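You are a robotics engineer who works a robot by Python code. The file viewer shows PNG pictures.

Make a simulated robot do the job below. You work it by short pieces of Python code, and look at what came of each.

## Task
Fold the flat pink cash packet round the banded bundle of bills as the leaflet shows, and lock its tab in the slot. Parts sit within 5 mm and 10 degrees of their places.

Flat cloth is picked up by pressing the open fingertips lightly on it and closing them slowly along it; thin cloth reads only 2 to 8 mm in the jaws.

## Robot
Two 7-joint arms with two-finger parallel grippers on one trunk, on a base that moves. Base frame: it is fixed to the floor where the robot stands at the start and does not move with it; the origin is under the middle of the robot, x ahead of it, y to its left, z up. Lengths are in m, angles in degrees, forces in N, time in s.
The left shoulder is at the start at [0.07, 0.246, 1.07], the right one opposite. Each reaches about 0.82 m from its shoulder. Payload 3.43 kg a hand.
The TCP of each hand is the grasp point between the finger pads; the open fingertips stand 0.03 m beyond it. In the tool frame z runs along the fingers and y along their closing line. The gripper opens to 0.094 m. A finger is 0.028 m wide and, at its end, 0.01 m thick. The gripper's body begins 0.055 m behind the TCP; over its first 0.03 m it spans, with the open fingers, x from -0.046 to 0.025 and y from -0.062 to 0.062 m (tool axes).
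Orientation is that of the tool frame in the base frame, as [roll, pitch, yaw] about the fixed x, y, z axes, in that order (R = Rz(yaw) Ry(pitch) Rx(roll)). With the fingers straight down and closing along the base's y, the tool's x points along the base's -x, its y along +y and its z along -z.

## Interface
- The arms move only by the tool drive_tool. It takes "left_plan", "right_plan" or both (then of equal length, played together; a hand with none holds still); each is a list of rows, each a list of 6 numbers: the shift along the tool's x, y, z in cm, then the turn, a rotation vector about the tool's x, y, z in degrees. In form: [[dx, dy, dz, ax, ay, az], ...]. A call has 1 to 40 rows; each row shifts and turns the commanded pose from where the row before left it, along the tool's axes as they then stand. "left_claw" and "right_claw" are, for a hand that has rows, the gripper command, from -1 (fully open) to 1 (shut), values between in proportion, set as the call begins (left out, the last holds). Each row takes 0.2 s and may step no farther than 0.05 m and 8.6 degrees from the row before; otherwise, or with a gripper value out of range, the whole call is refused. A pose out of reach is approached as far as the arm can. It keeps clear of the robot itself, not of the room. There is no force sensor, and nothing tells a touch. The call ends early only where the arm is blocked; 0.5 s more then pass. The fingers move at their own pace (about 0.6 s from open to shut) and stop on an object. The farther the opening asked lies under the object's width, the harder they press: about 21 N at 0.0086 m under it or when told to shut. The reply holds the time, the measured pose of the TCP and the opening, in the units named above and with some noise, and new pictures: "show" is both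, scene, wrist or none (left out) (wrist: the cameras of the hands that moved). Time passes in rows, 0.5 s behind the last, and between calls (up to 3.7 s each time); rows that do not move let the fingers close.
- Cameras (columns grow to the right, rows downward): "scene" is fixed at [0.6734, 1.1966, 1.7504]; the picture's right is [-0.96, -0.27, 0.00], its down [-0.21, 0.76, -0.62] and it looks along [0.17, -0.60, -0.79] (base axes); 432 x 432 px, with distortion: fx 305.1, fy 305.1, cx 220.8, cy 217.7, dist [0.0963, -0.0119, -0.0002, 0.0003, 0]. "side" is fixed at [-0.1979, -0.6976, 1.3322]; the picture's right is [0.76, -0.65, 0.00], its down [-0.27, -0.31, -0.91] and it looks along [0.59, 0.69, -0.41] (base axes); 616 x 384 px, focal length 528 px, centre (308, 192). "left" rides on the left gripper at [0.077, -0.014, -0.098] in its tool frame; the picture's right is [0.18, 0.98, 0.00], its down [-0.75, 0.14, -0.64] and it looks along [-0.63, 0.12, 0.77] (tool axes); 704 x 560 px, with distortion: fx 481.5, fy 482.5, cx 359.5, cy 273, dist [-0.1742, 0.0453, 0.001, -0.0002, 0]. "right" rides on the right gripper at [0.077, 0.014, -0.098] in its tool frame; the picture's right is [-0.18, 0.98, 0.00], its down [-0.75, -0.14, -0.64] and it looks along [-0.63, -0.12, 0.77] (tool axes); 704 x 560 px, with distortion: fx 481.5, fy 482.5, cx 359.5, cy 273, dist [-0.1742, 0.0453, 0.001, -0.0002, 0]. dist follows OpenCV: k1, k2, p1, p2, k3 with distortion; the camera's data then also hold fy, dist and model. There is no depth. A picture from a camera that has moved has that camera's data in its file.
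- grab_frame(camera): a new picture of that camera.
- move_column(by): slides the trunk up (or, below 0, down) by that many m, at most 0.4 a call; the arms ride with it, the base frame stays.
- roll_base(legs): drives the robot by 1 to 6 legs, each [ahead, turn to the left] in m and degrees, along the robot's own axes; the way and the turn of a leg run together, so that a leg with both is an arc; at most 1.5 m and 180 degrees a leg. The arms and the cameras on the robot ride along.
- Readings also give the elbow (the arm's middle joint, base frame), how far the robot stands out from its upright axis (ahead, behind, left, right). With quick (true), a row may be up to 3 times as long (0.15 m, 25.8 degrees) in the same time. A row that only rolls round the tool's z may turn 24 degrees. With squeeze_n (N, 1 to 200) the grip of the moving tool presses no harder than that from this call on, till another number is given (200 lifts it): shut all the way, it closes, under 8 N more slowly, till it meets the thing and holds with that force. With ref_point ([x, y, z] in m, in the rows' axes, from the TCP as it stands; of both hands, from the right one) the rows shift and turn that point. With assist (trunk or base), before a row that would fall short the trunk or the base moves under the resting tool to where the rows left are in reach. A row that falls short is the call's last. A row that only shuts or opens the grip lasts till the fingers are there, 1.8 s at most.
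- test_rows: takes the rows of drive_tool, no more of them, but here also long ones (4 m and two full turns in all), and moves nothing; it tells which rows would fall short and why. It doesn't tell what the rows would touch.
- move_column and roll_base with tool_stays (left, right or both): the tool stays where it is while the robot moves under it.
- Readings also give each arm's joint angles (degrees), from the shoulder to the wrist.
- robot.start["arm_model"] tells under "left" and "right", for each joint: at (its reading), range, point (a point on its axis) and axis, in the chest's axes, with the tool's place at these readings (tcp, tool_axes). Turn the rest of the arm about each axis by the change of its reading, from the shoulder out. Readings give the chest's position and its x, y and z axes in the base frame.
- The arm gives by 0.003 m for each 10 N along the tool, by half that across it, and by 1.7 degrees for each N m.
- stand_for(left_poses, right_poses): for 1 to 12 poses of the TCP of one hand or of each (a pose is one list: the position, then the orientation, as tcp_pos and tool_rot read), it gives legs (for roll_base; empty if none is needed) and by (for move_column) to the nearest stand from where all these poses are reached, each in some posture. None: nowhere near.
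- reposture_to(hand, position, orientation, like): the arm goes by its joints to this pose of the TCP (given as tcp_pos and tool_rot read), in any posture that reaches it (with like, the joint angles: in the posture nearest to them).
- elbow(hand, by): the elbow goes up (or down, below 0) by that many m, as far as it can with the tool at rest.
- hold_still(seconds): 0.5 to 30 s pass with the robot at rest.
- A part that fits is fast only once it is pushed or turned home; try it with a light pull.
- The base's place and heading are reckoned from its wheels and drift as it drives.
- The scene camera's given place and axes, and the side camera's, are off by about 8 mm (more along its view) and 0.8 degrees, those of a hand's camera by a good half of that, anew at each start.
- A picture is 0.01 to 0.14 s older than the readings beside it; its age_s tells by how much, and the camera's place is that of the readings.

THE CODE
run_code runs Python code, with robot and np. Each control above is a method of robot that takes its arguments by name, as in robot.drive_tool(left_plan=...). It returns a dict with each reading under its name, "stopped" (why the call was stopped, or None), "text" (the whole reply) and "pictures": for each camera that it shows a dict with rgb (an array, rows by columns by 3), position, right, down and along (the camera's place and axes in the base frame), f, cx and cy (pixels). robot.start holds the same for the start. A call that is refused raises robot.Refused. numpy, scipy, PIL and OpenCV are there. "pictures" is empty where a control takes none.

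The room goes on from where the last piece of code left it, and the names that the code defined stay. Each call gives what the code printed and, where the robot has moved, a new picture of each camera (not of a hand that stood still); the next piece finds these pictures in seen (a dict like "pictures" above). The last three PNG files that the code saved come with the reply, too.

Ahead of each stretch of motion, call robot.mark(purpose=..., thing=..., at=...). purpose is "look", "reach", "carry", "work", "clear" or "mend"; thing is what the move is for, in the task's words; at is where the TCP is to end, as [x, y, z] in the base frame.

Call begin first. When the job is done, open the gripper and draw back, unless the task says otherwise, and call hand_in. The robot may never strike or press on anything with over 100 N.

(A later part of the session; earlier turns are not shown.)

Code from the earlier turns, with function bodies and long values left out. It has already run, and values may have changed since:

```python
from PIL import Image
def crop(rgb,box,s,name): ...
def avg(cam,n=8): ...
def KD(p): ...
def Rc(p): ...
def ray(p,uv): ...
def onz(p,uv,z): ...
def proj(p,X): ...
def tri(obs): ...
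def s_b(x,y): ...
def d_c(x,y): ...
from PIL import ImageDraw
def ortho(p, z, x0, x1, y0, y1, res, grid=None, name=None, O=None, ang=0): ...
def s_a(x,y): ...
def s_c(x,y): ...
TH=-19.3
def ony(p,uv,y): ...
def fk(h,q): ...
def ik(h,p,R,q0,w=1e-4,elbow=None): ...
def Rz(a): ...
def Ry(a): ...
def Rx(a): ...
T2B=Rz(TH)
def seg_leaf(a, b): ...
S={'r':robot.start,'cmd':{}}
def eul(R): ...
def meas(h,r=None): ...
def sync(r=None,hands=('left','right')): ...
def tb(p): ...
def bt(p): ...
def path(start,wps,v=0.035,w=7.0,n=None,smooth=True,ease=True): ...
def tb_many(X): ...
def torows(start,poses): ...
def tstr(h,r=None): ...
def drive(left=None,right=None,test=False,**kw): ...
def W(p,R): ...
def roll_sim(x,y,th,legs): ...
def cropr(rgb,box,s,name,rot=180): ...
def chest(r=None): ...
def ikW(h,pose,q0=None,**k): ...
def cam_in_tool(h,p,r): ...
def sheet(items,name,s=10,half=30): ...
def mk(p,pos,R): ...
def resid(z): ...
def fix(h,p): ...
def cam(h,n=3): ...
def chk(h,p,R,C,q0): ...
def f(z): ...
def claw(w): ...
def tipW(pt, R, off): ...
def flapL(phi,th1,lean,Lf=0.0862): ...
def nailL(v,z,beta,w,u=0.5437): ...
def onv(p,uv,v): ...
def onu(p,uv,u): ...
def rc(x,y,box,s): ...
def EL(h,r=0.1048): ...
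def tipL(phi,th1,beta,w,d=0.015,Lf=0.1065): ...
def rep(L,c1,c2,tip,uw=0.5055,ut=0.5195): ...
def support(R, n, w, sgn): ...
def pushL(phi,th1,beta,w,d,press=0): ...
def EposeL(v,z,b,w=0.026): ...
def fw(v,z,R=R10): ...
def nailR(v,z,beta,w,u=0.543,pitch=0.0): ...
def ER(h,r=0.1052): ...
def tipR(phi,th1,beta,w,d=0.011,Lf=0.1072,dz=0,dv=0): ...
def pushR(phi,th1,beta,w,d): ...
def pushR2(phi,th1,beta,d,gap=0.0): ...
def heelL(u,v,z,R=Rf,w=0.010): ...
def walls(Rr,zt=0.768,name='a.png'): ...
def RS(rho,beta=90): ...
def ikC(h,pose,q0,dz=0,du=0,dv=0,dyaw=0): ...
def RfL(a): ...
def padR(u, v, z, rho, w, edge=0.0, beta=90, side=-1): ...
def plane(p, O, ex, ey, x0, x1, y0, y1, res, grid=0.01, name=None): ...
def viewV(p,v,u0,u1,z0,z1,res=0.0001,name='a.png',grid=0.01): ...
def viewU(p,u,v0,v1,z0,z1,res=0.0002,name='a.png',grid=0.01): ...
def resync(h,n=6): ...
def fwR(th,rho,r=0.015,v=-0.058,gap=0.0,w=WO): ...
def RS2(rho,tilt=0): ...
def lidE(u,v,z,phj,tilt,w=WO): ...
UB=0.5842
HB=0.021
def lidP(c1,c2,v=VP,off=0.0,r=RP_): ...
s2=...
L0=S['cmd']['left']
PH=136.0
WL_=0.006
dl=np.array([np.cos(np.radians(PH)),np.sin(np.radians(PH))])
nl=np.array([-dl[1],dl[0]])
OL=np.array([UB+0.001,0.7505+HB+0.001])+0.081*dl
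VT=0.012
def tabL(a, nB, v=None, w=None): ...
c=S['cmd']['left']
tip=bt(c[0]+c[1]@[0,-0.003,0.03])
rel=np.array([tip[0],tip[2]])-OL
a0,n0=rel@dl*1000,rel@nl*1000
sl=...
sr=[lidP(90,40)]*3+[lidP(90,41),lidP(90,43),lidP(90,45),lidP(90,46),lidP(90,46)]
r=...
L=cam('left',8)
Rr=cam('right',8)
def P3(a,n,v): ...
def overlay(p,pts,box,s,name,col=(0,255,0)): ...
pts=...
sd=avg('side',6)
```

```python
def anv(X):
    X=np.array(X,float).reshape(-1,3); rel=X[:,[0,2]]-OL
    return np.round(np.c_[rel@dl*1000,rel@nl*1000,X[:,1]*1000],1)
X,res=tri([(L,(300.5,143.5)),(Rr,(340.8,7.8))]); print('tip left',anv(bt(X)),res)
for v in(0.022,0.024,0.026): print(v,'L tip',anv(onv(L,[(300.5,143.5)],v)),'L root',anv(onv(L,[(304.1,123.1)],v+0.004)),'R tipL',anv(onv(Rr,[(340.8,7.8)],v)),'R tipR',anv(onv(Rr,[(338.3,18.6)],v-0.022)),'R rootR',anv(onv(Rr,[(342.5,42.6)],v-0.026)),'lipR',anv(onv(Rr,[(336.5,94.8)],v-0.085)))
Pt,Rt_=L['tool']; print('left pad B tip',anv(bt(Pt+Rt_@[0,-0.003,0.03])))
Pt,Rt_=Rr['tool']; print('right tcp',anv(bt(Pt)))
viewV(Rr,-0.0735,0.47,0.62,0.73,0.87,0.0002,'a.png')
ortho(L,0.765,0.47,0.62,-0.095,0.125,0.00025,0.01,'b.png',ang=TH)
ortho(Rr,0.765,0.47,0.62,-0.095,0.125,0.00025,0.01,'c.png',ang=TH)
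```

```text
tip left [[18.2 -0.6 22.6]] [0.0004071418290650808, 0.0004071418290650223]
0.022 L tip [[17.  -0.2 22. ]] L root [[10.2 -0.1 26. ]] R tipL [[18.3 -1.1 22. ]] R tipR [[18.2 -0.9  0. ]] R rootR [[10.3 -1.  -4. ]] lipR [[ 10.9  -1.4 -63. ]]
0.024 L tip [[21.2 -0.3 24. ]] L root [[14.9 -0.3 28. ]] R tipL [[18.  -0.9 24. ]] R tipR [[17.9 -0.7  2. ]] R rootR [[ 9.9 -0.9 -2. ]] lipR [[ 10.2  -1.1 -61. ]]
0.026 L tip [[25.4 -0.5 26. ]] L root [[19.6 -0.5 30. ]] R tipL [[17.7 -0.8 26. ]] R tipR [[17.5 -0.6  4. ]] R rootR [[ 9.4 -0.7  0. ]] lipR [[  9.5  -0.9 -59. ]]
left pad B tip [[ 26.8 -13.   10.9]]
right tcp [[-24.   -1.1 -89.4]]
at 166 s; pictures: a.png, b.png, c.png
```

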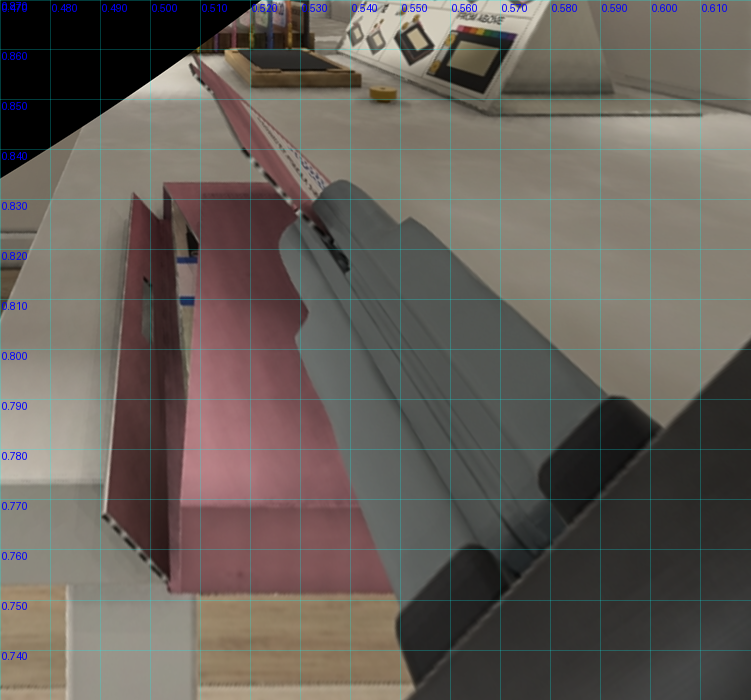

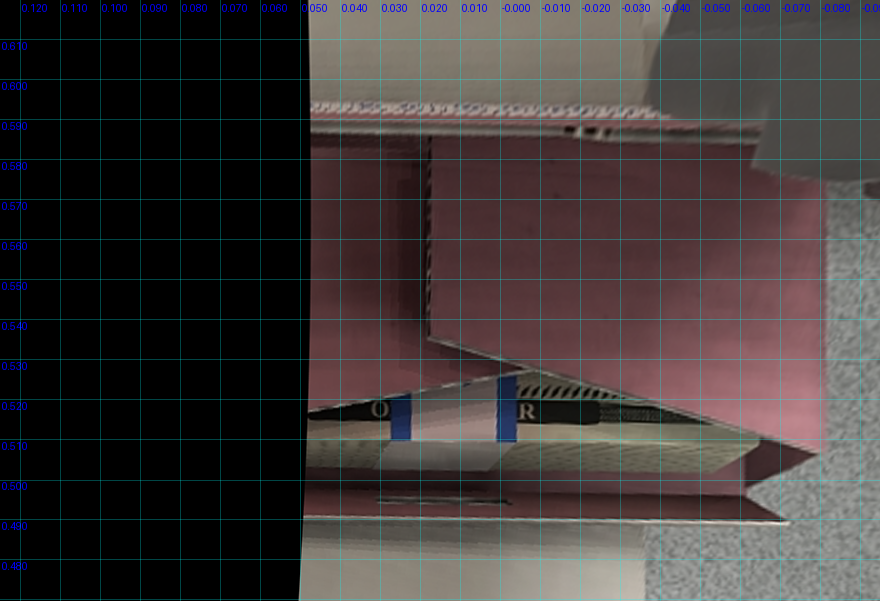

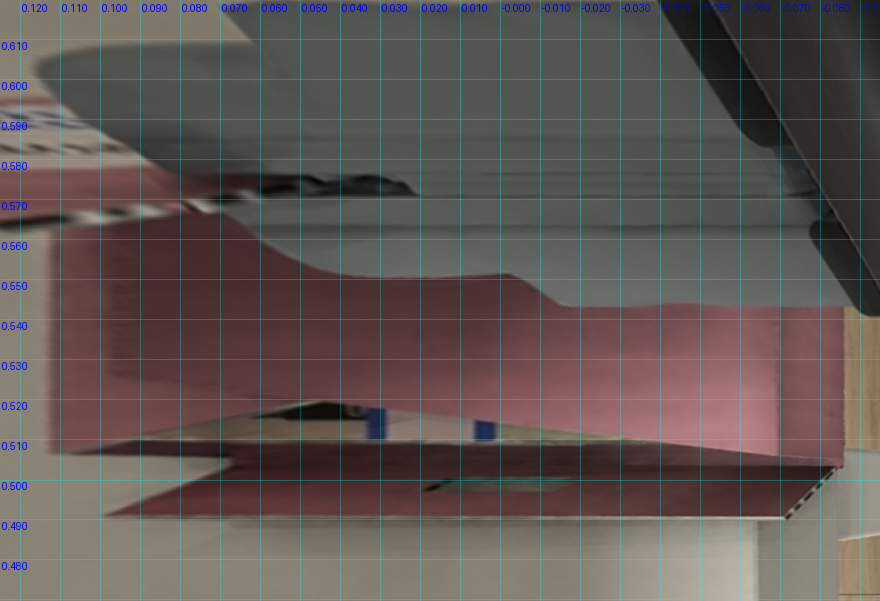

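```python
OL=OL-0.0033*dl-0.0005*nl; VT=0.011
S['cmd']['left']=(L['tool'][0],S['cmd']['left'][1])
sl=[tabL(23,-13),tabL(18.7,-12.5),tabL(18.3,-9),tabL(17.4,-5.5),tabL(15.6,-3),tabL(13.4,-2.2),tabL(13.4,-2.2),tabL(19,-2),tabL(23.5,0.5),tabL(23.5,3.5)]
robot.mark(purpose='work',thing='crease the tab of the cash packet',at=[float(x) for x in sl[-1][0]])
r=drive(left=sl)
def lookTab(n=5):
    global L,Rr
    L=cam('left',n); Rr=cam('right',n)
    Pt,Rt_=L['tool']; w=S['r']['left_width']; print('left pad B tip',anv(bt(Pt+Rt_@[0,-w/2,0.03])),'w',w)
    pts=[P3(13.5,0,0.026),P3(13.5,0,-0.004),P3(21.5,0,0.022),P3(21.5,0,0.0),P3(0,0,-0.074),P3(13.5,0,-0.063)]
    overlay(L,pts,(270,80,410,220),7,'a.png'); overlay(Rr,pts,(270,0,410,160),6,'b.png')
lookTab()
```

```text
left: T[0.4911 0.0104 0.8641] err_mm[ 0.2415 -0.6125  0.4608] rot_err[ 0.1    -0.2    -0.0002] w=0.0059 q=[64.4, -18.3, 70.8, 90.0, -112.3, -125.3, 68.3] elbowT[0.4646 0.3215 1.0645]
t 168.2 rows 10 stopped None chest [0.215, 0.1269, 1.1878]
left pad B tip [[23.4  4.6 12.4]] w 0.0059
at 168 s; pictures: scene, left, side, a.png, b.png
```

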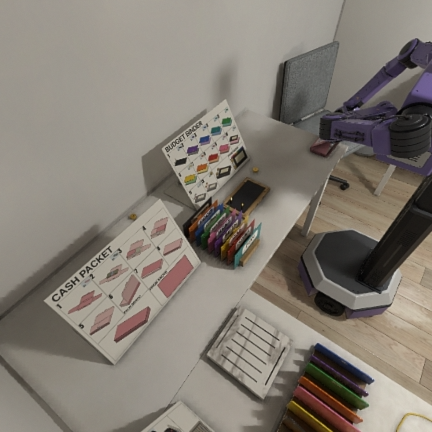

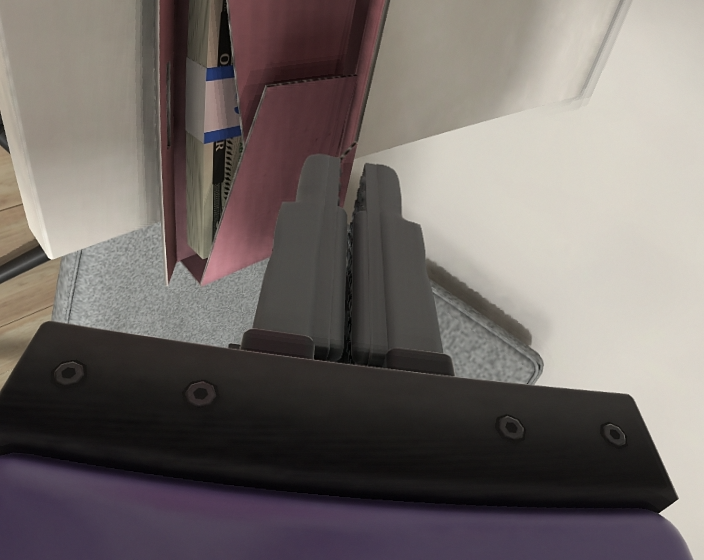

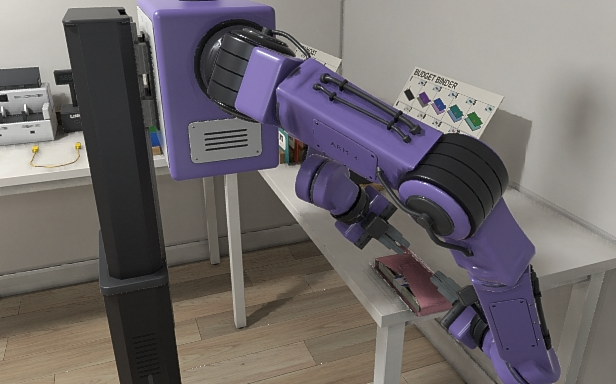

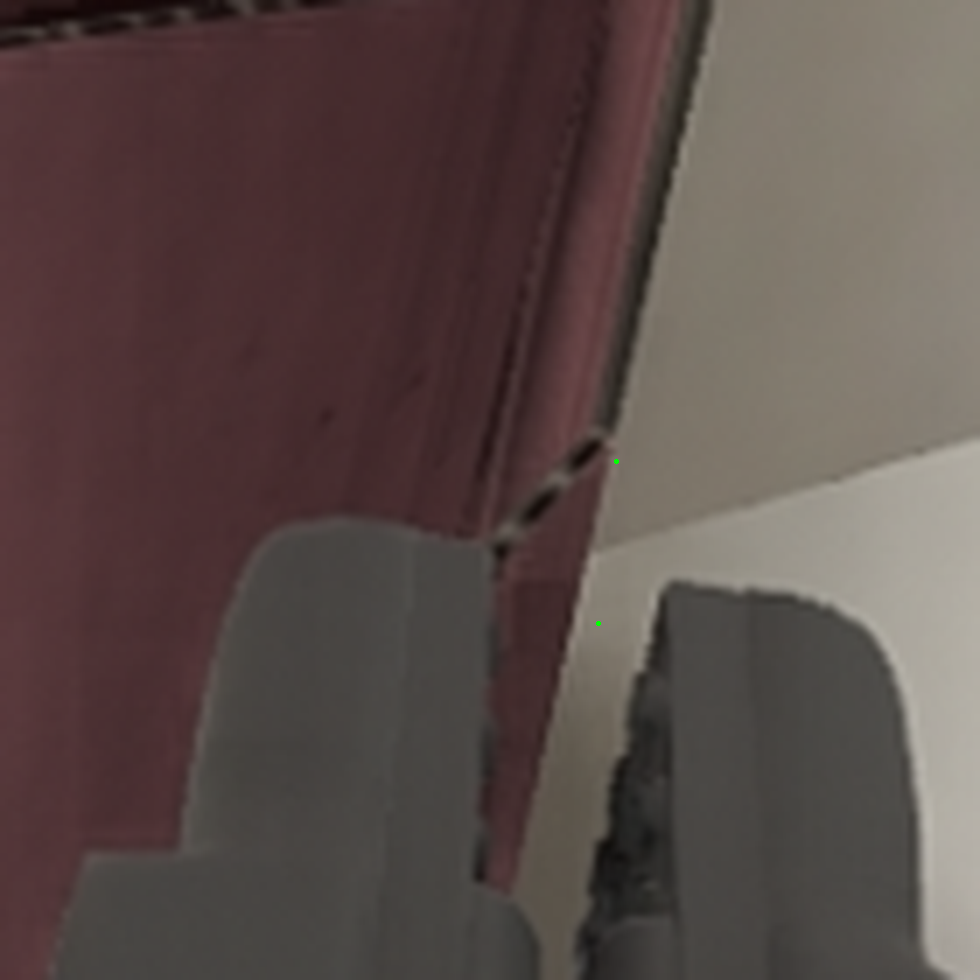

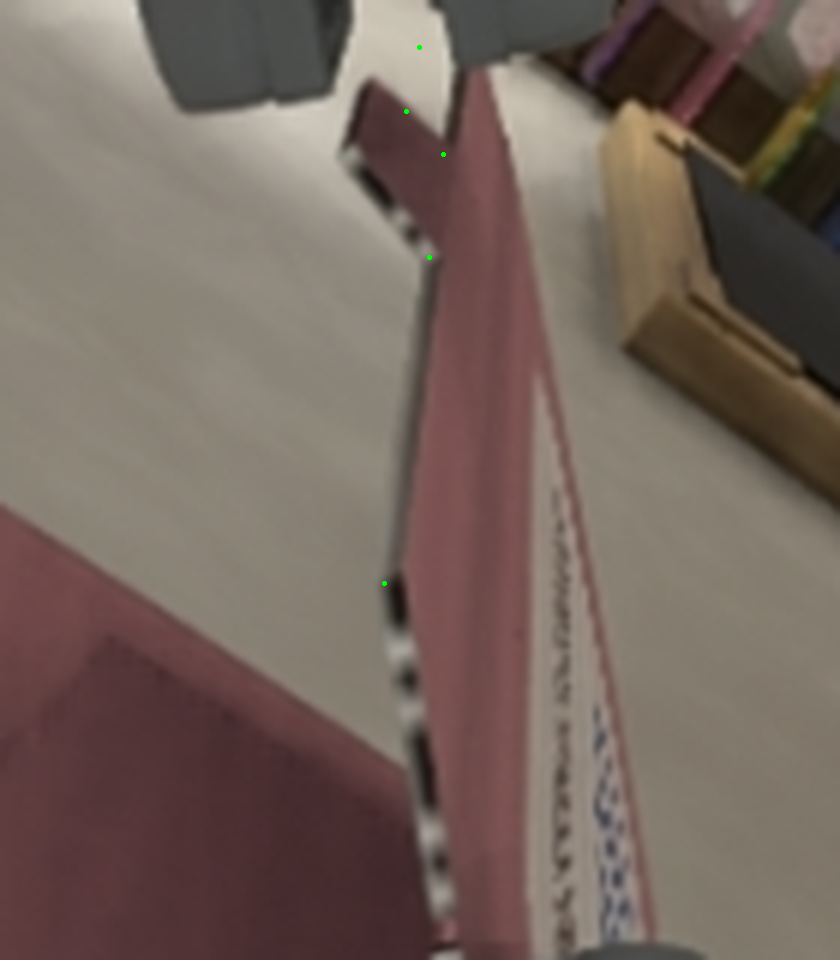

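```python
def tabang(tipR,rootR):
    a=anv(onv(Rr,[tipR],0.0))[0]; b=anv(onv(Rr,[rootR],-0.004))[0]
    print('tip',a,'root',b,'dir',np.degrees(np.arctan2(a[1]-b[1],a[0]-b[0])).round(1),'len',np.hypot(*(a-b)[:2]).round(1),'lip',np.degrees(np.arctan2(b[1],b[0])).round(1))
tabang((327.3,24.8),(341.5,42.3))
print('B tip near side',anv(onv(Rr,[(270+330/6-.5,92/6-.5),(270+185/6-.5,112/6-.5)],-0.0025)),'A',anv(onv(Rr,[(270+456/6-.5,68/6-.5)],-0.0025)))
print('L root',anv(onv(L,[(270+604/7-.5,80+436/7-.5)],0.026)),'L tip',anv(onv(L,[(270+497/7-.5,80+548/7-.5)],0.022)))
def viewA(p,v,name,a0=-5,a1=35,n0=-15,n1=25,res=0.00005):
    return plane(p,[OL[0],v,OL[1]],[-nl[0],0,-nl[1]],[dl[0],0,dl[1]],-n1/1000,-n0/1000,a0/1000,a1/1000,res,0.005,name)
viewA(Rr,-0.002,'a.png')
```

```text
tip [19.8  4.   0. ] root [13.5 -0.1 -4. ] dir 33.1 len 7.5 lip -0.4
B tip near side [[23.9  4.  -2.5]
 [24.4 12.8 -2.5]] A [[23.9 -3.6 -2.5]]
L root [[11.1  0.6 26. ]] L tip [[16.   4.6 22. ]]
at 168 s; pictures: a.png
```

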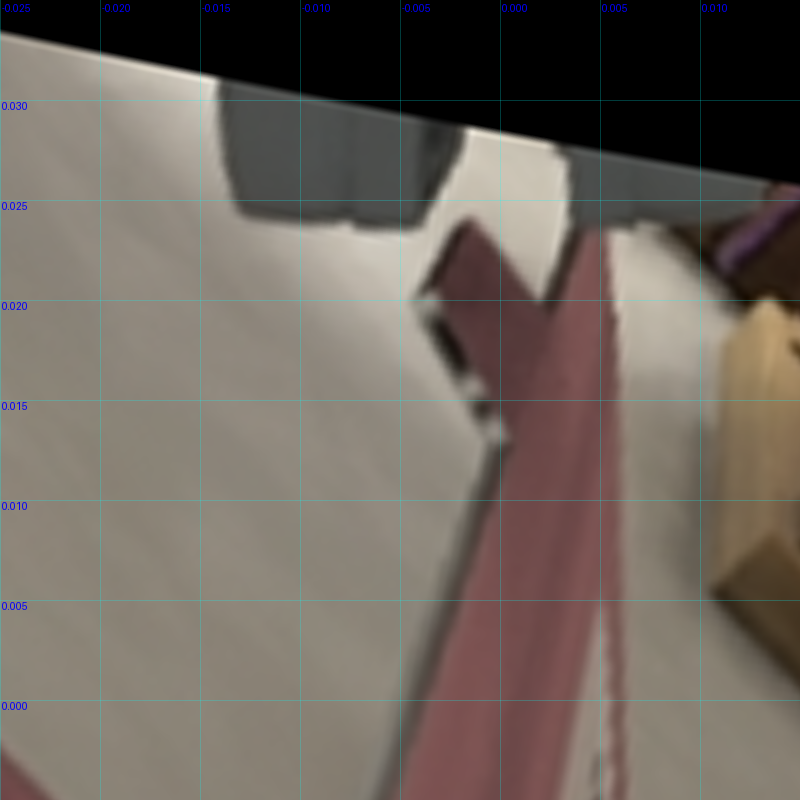

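```python
def tabT(a,n,**k): return tabL(a-0.4,n-0.5,**k)
sl=[tabT(21.5,1.8),tabT(19.3,2.0),tabT(16.8,3.3),tabT(14.0,4.3),tabT(11.6,4.3),tabT(10.0,3.8)]
robot.mark(purpose='work',thing='crease the tab of the cash packet',at=[float(x) for x in sl[-1][0]])
r=drive(left=sl)
lookTab(); viewA(Rr,-0.002,'c.png')
```

```text
left: T[0.4994 0.0108 0.8556] err_mm[-1.5526 -0.2335  1.4727] rot_err[ 0.2    -0.1    -0.0002] w=0.0065 q=[64.0, -17.9, 70.2, 88.3, -114.8, -122.0, 66.0] elbowT[0.4654 0.3221 1.0638]
t 169.8 rows 6 stopped None chest [0.2142, 0.126, 1.1898]
left pad B tip [[10.6  4.8 11.9]] w 0.0065
at 170 s; pictures: scene, left, side, a.png, b.png, c.png
```

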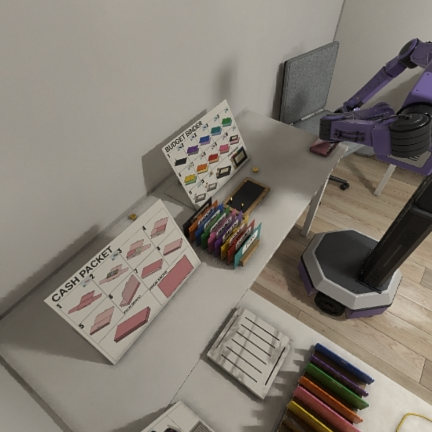

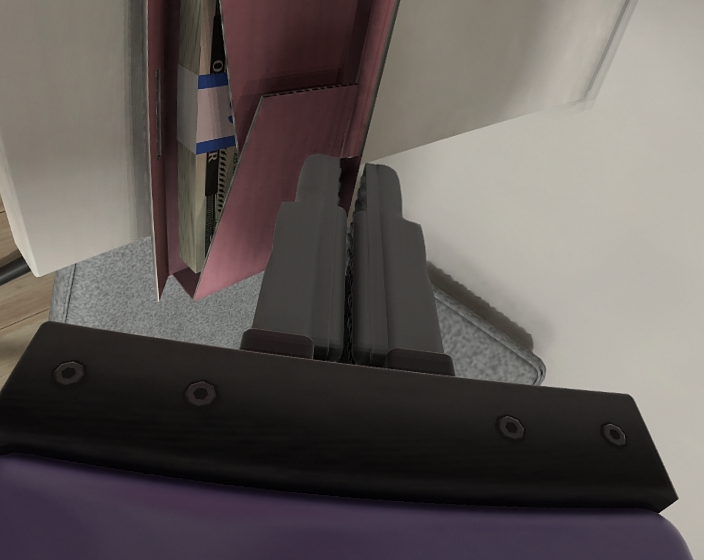

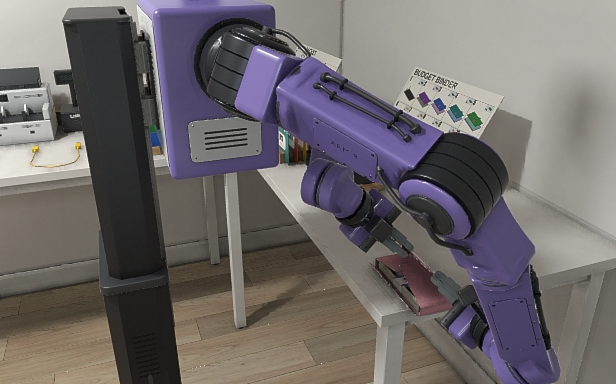

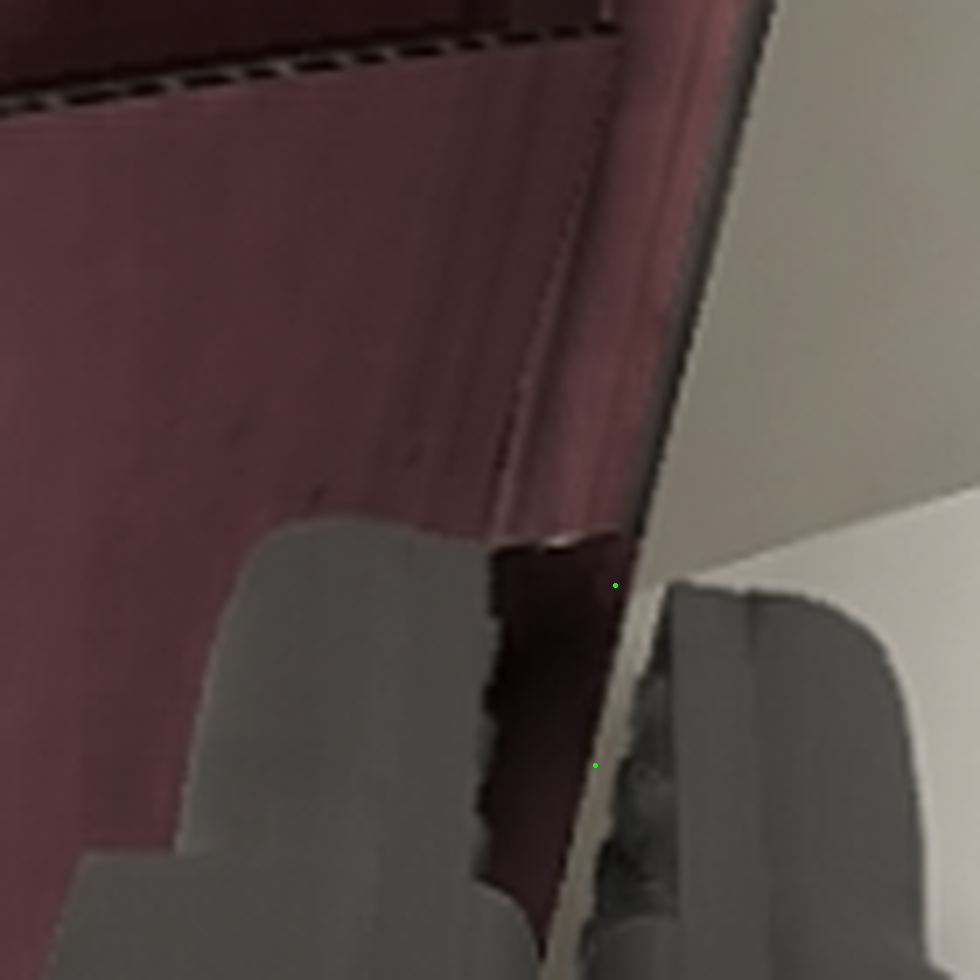

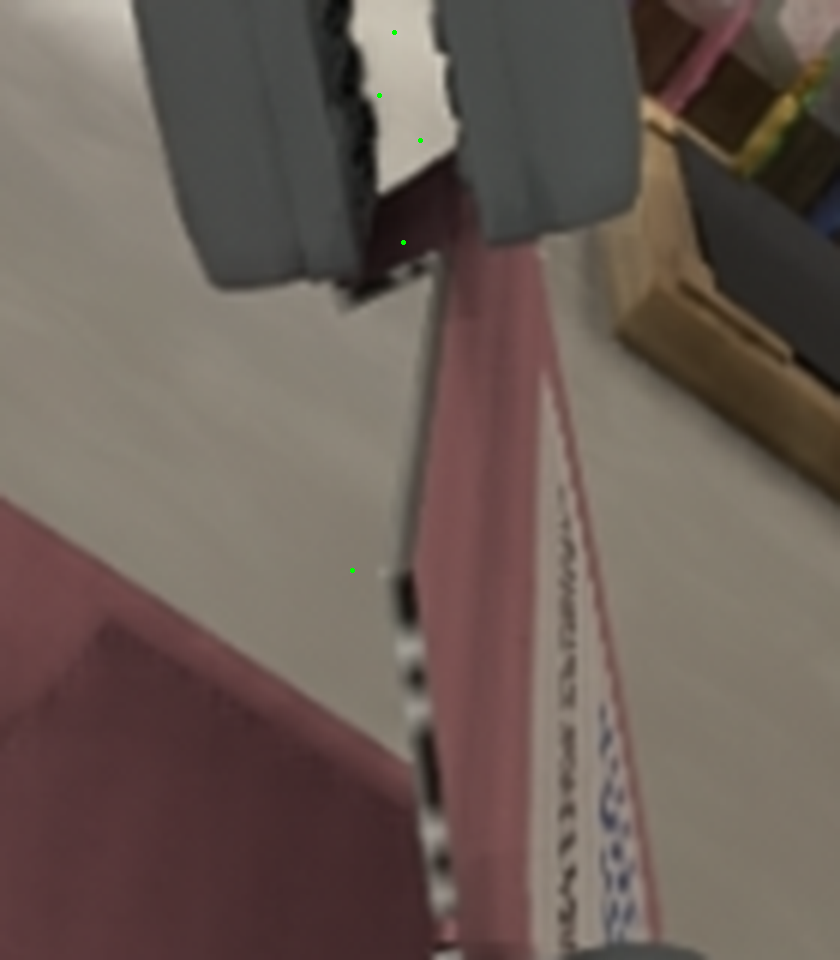

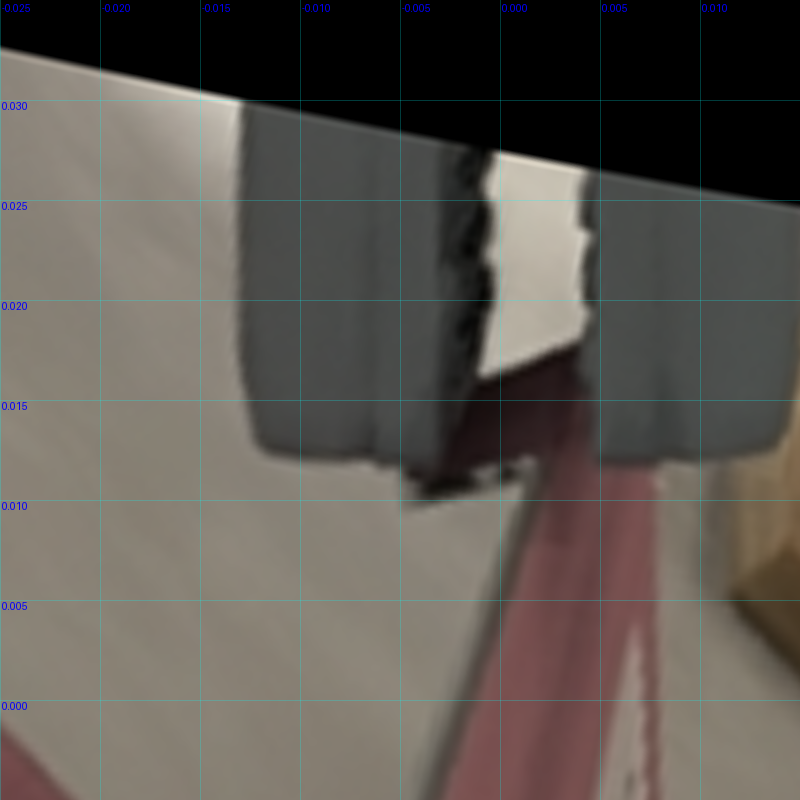

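```python
r=drive(left=[tabT(7.1,3.1)])
Rr=cam('right',5); I1=viewA(Rr,-0.002,None,a0=-2,a1=28,n0=-12,n1=16)
r=drive(left=[tabT(12,4.0),tabT(19,5),tabT(22,6)])
Rr=cam('right',5); I2=viewA(Rr,-0.002,None,a0=-2,a1=28,n0=-12,n1=16)
def side2(*Is,name='a.png'):
    I=Image.new('RGB',(sum(i.width for i in Is),max(i.height for i in Is))); x=0
    for i in Is: I.paste(i,(x,0)); x+=i.width
    I.save(name)
side2(I1,I2)
```

```text
left: T[0.5025 0.0119 0.8531] err_mm[-1.0104  0.8572  0.4837] rot_err[ 0.2001 -0.0998  0.0998] w=0.0062 q=[64.2, -17.7, 70.0, 88.0, -115.2, -121.1, 65.5] elbowT[0.467  0.3192 1.0653]
t 170.5 rows 1 stopped None chest [0.2144, 0.126, 1.1898]
left: T[0.4906 0.0102 0.8624] err_mm[-0.2078 -0.7777  1.5194] rot_err[ 0.2003 -0.1997  0.1997] w=0.0061 q=[64.1, -18.1, 70.5, 89.9, -112.9, -124.9, 68.2] elbowT[0.4631 0.3207 1.0649]
t 171.4 rows 3 stopped None chest [0.2143, 0.126, 1.1898]
at 171 s; pictures: scene, left, side, a.png
```

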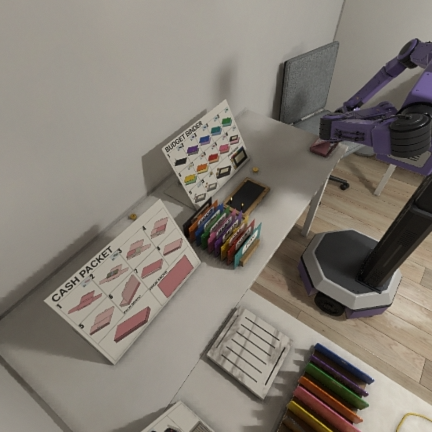

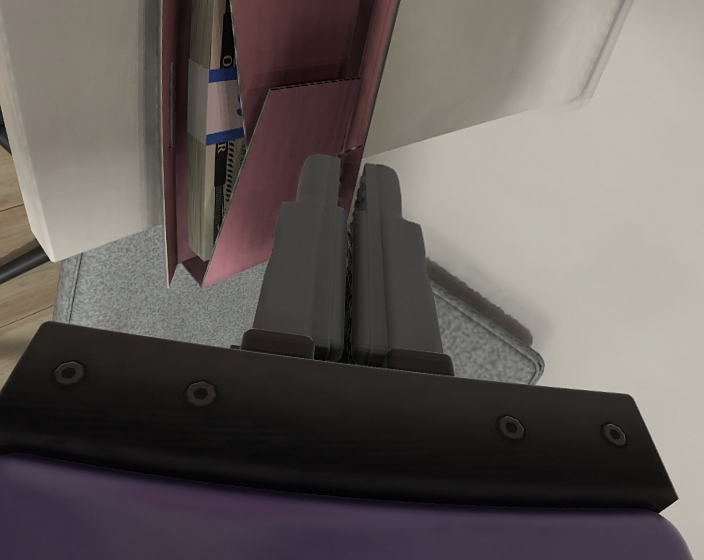

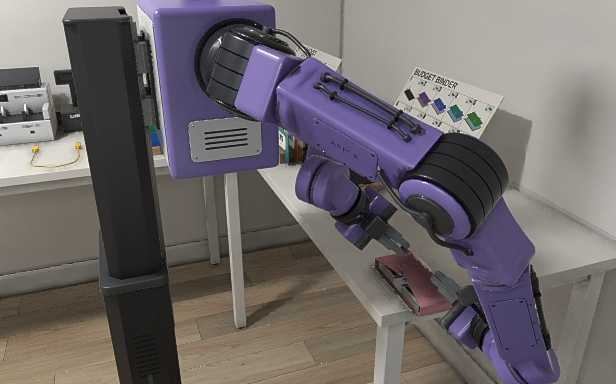

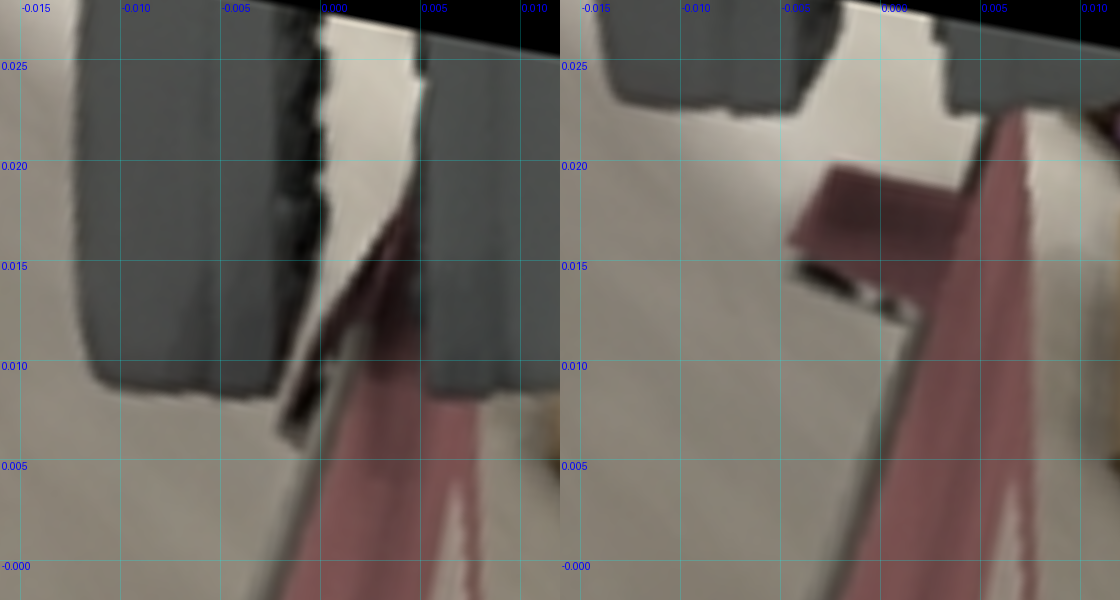

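```python
sl=[tabT(17,4.8),tabT(13,4.4),tabT(9.5,3.9),tabT(6.5,3.3),tabT(3.5,3.6)]
robot.mark(purpose='work',thing='crease the tab of the cash packet',at=[float(x) for x in sl[-1][0]])
r=drive(left=sl)
Rr=cam('right',4); I0=viewA(Rr,-0.002,None,a0=-5,a1=25,n0=-10,n1=14,res=0.00006)
r=drive(left=[tabT(3.5,3.6)]*3,left_claw=1)
Rr=cam('right',4); I1=viewA(Rr,-0.002,None,a0=-5,a1=25,n0=-10,n1=14,res=0.00006)
r=drive(left=[tabT(3.5,3.6),tabT(3.5,3.6),tabT(7.5,3.6)],left_claw=claw(0.022))
Rr=cam('right',8); I2=viewA(Rr,-0.002,None,a0=-5,a1=25,n0=-10,n1=14,res=0.00006)
side2(I0,I1,I2); crop(Rr['rgb'],(270,0,410,180),6,'b.png')
```

```text
left: T[0.5063 0.0125 0.8508] err_mm[0.5651 1.4525 1.0441] rot_err[ 0.2001 -0.0998  0.0998] w=0.0062 q=[64.3, -17.8, 69.7, 87.4, -115.5, -120.3, 65.1] elbowT[0.4662 0.322  1.0644]
t 172.7 rows 5 stopped None chest [0.2136, 0.1273, 1.1874]
left: T[0.5044 0.011  0.851 ] err_mm[-1.3743  0.0317  1.2441] rot_err[ 0.4001 -0.0997  0.0997] w=0.0015 q=[64.3, -17.8, 69.8, 87.4, -115.3, -120.4, 64.9] elbowT[0.4662 0.322  1.0644]
t 173.9 rows 3 stopped None chest [0.2135, 0.1272, 1.1874]
left: T[0.5023 0.0123 0.853 ] err_mm[-0.635   1.2961  0.4655] rot_err[-0.0003 -0.4    -0.1   ] w=0.0222 q=[64.4, -17.8, 69.8, 88.1, -115.2, -121.1, 65.8] elbowT[0.4662 0.322  1.0644]
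t 175.2 rows 3 stopped None chest [0.2134, 0.1273, 1.1874]
at 175 s; pictures: scene, left, side, a.png, b.png
```

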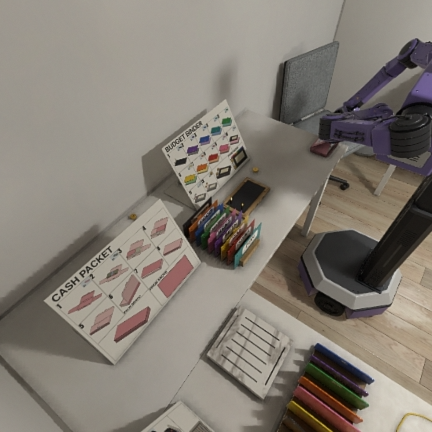

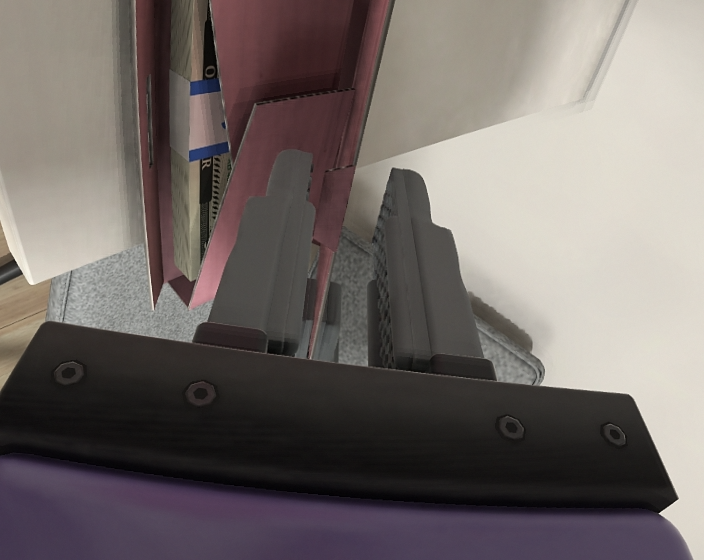

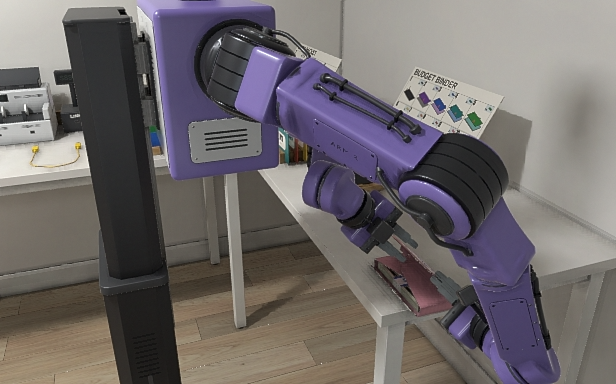

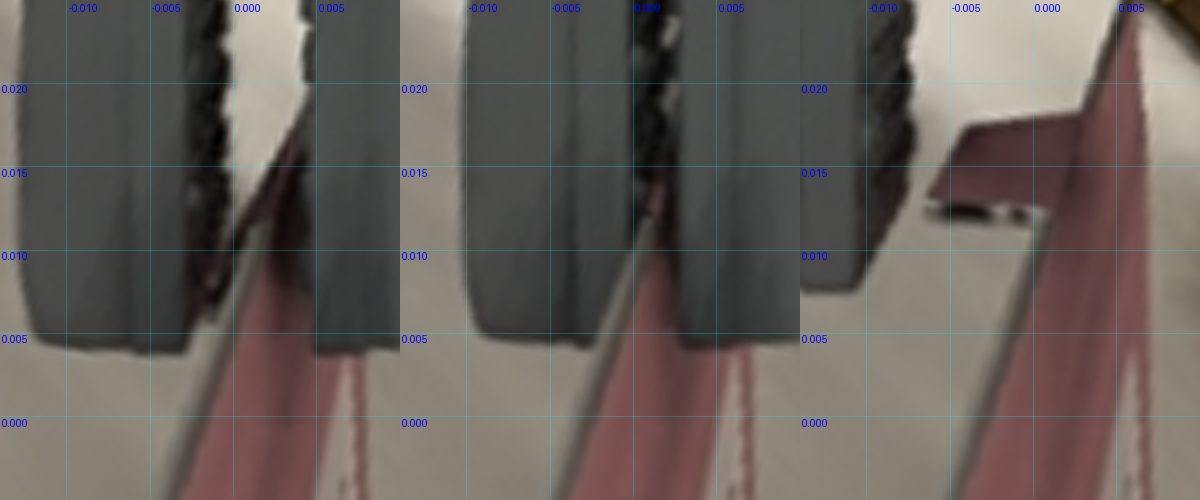

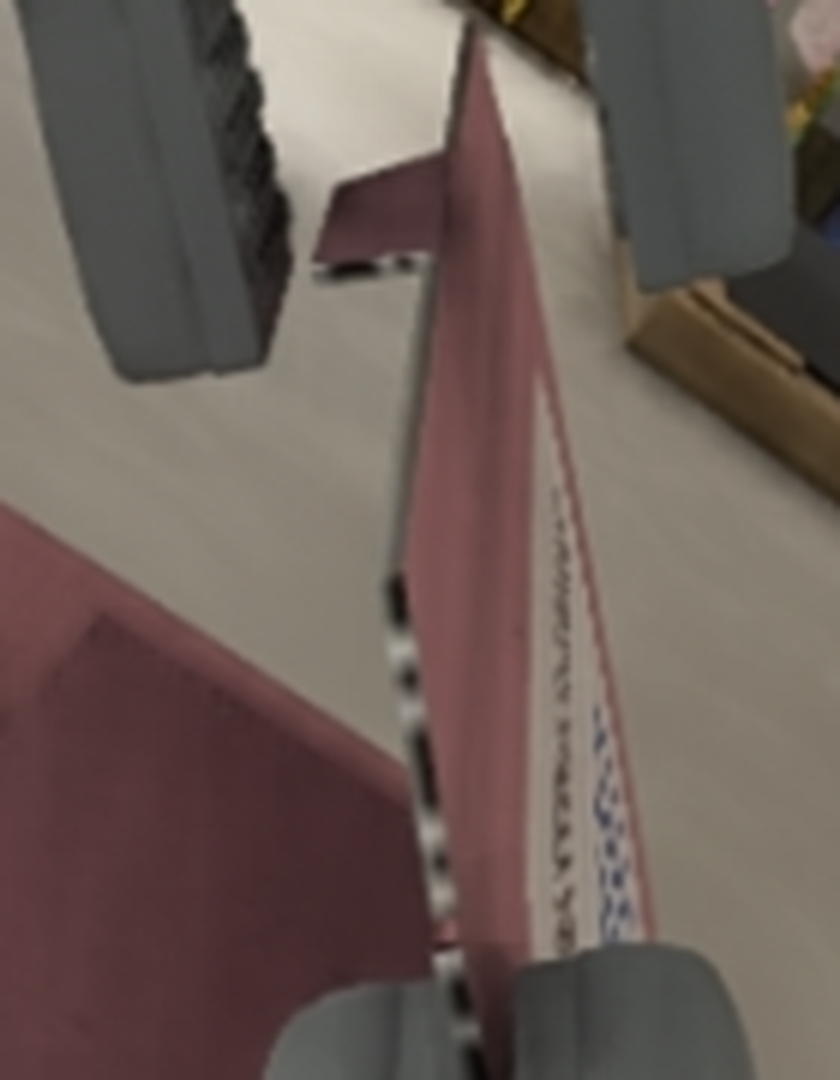

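```python
def px6(x,y,x0=270,y0=0,s=6): return (x0+x/s-.5,y0+y/s-.5)
tabang(px6(314,271),px6(432,262))
print('far tip/root',anv(onv(Rr,[px6(335,186)],0.022)),anv(onv(Rr,[px6(442,152)],0.026)))
for nm,q,v in [('lip corner',px6(396,572),-0.063),('gap1',px6(445,930),-0.0735),('gap2',px6(447,948),-0.0735)]:
    print(nm,anv(onv(Rr,[q],v)))
Pt,Rt_=L['tool']
L=cam('left',6); Pt,Rt_=L['tool']; print('A pad tip',anv(bt(Pt+Rt_@[0,0.0111,0.03])), anv(onv(Rr,[px6(640,290)],-0.0025)))
viewA(Rr,-0.0735,'a.png',a0=-12,a1=22,n0=-12,n1=12,res=0.00004)
crop(L['rgb'],(270,80,430,300),5,'b.png')
```

```text
tip [12.2  6.7  0. ] root [12.3 -0.9 -4. ] dir 90.8 len 7.6 lip -4.2
far tip/root [[12.7  6.6 22. ]] [[12.8 -0.8 26. ]]
lip corner [[ 13.2  -1.4 -63. ]]
gap1 [[  1.   -1.4 -73.5]]
gap2 [[  0.2  -1.3 -73.5]]
A pad tip [[  7.7 -10.1  12.9]] [[  8.  -13.   -2.5]]
at 175 s; pictures: a.png, b.png
```

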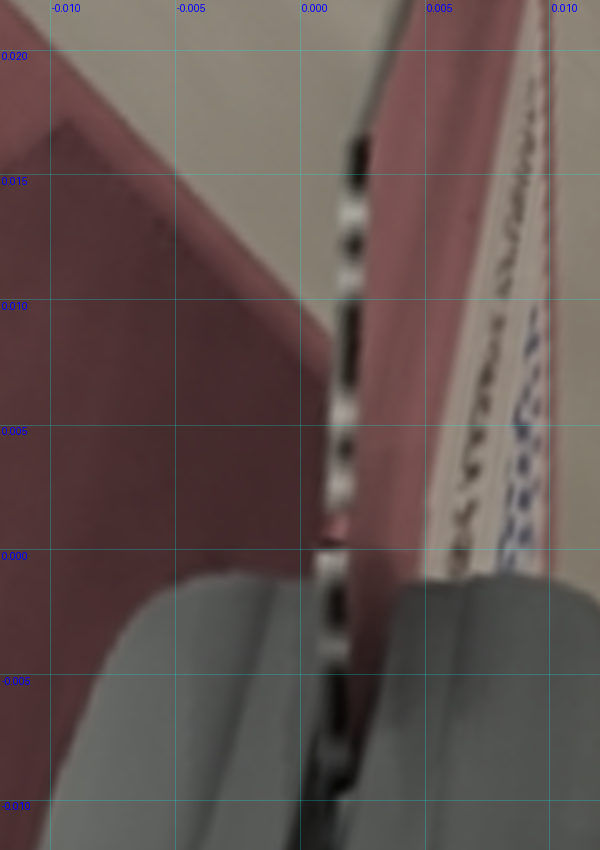

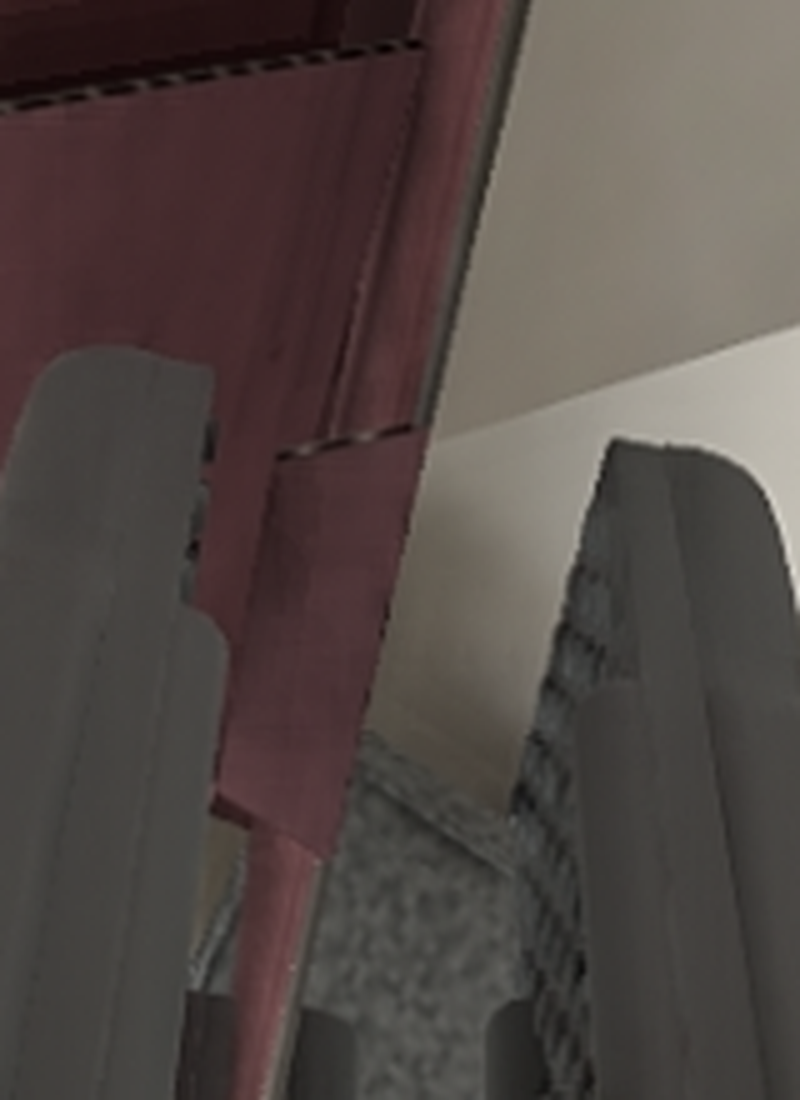

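```python
WB=0.017; LEAN=38
def heelB(u,z,v=0.02,lean=None,w=WB): return tipW([u,v,z],RfL(LEAN if lean is None else lean),[0,-w/2-0.010,0.03])
def edgeB(u,z,v=0.02,lean=None,w=WB): return tipW([u,v,z],RfL(LEAN if lean is None else lean),[0,-w/2,0.03])
c=S['cmd']['left']; h0=bt(c[0]+c[1]@[0,-WB/2-0.010,0.03]); print('heel now',h0)
sl=[tabT(13,3.6),tabT(20,3.6),heelB(0.5035,0.8305,0.012,45),heelB(0.506,0.830,0.014,43),heelB(0.512,0.824,0.016,41),heelB(0.520,0.814,0.018,39.5),heelB(0.527,0.804,0.02,38),heelB(0.5302,0.7972)]
sr=[lidP(90,46),lidP(90,46),lidP(90,50),lidP(90,57),lidP(90,63),lidP(90,67),lidP(90,68),lidP(90,68)]
for a_,b_ in zip(sl,sr):
    h=bt(a_[0]+a_[1]@[0,-WB/2-0.010,0.03]); t=bt(b_[0])+[0.0024,0,0.0011]; d=(T2B.T@b_[1])[:,0]
    rel=h-t; print(np.round([rel@d*1000-21, rel@np.array([d[2],0,-d[0]])*1000],1))
r=drive(left=sl,right=sr,test=True)
if 'every row' in r['text']:
    robot.mark(purpose='work',thing='lid of the cash packet',at=[float(x) for x in sl[-1][0]])
    r=drive(left=sl,right=sr,left_claw=claw(WB))
    Rr=cam('right',4); L=cam('left',4)
    viewV(Rr,-0.0735,0.47,0.62,0.73,0.85,0.00015,'a.png')
    viewV(Rr,0.0065,0.47,0.62,0.73,0.85,0.00015,'b.png')
```

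```text
heel now [0.5116 0.011  0.8184]
[ 12.2 -19.1]
[ 19.2 -19.1]
[21.9 -9.1]
[19.9  4.2]
[10.8 11.9]
[-1.5 12.1]
[-12.    6.8]
[-17.5   1.7]
every row is in reach
left: T[0.5277 0.0192 0.8339] err_mm[ 1.4042 -0.8046  1.6699] rot_err[ 0.  -0.  -0.1] w=0.0174 q=[64.3, -13.7, 72.8, 86.0, -115.1, -110.5, 55.2] elbowT[0.4744 0.3369 1.0622]
right: T[ 0.534  -0.0903  0.7941] err_mm[ 3.6227 -2.2628  0.8728] rot_err[ 0.1856 -0.2    -0.0746] w=0.0002 q=[62.7, 56.8, 50.1, 69.5, 52.3, -101.8, -11.0] elbowT[ 0.3789 -0.2867  1.09  ]
t 177.4 rows 8 stopped None chest [0.2136, 0.1272, 1.1878]
at 177 s; pictures: scene, right, left, side, a.png, b.png
```

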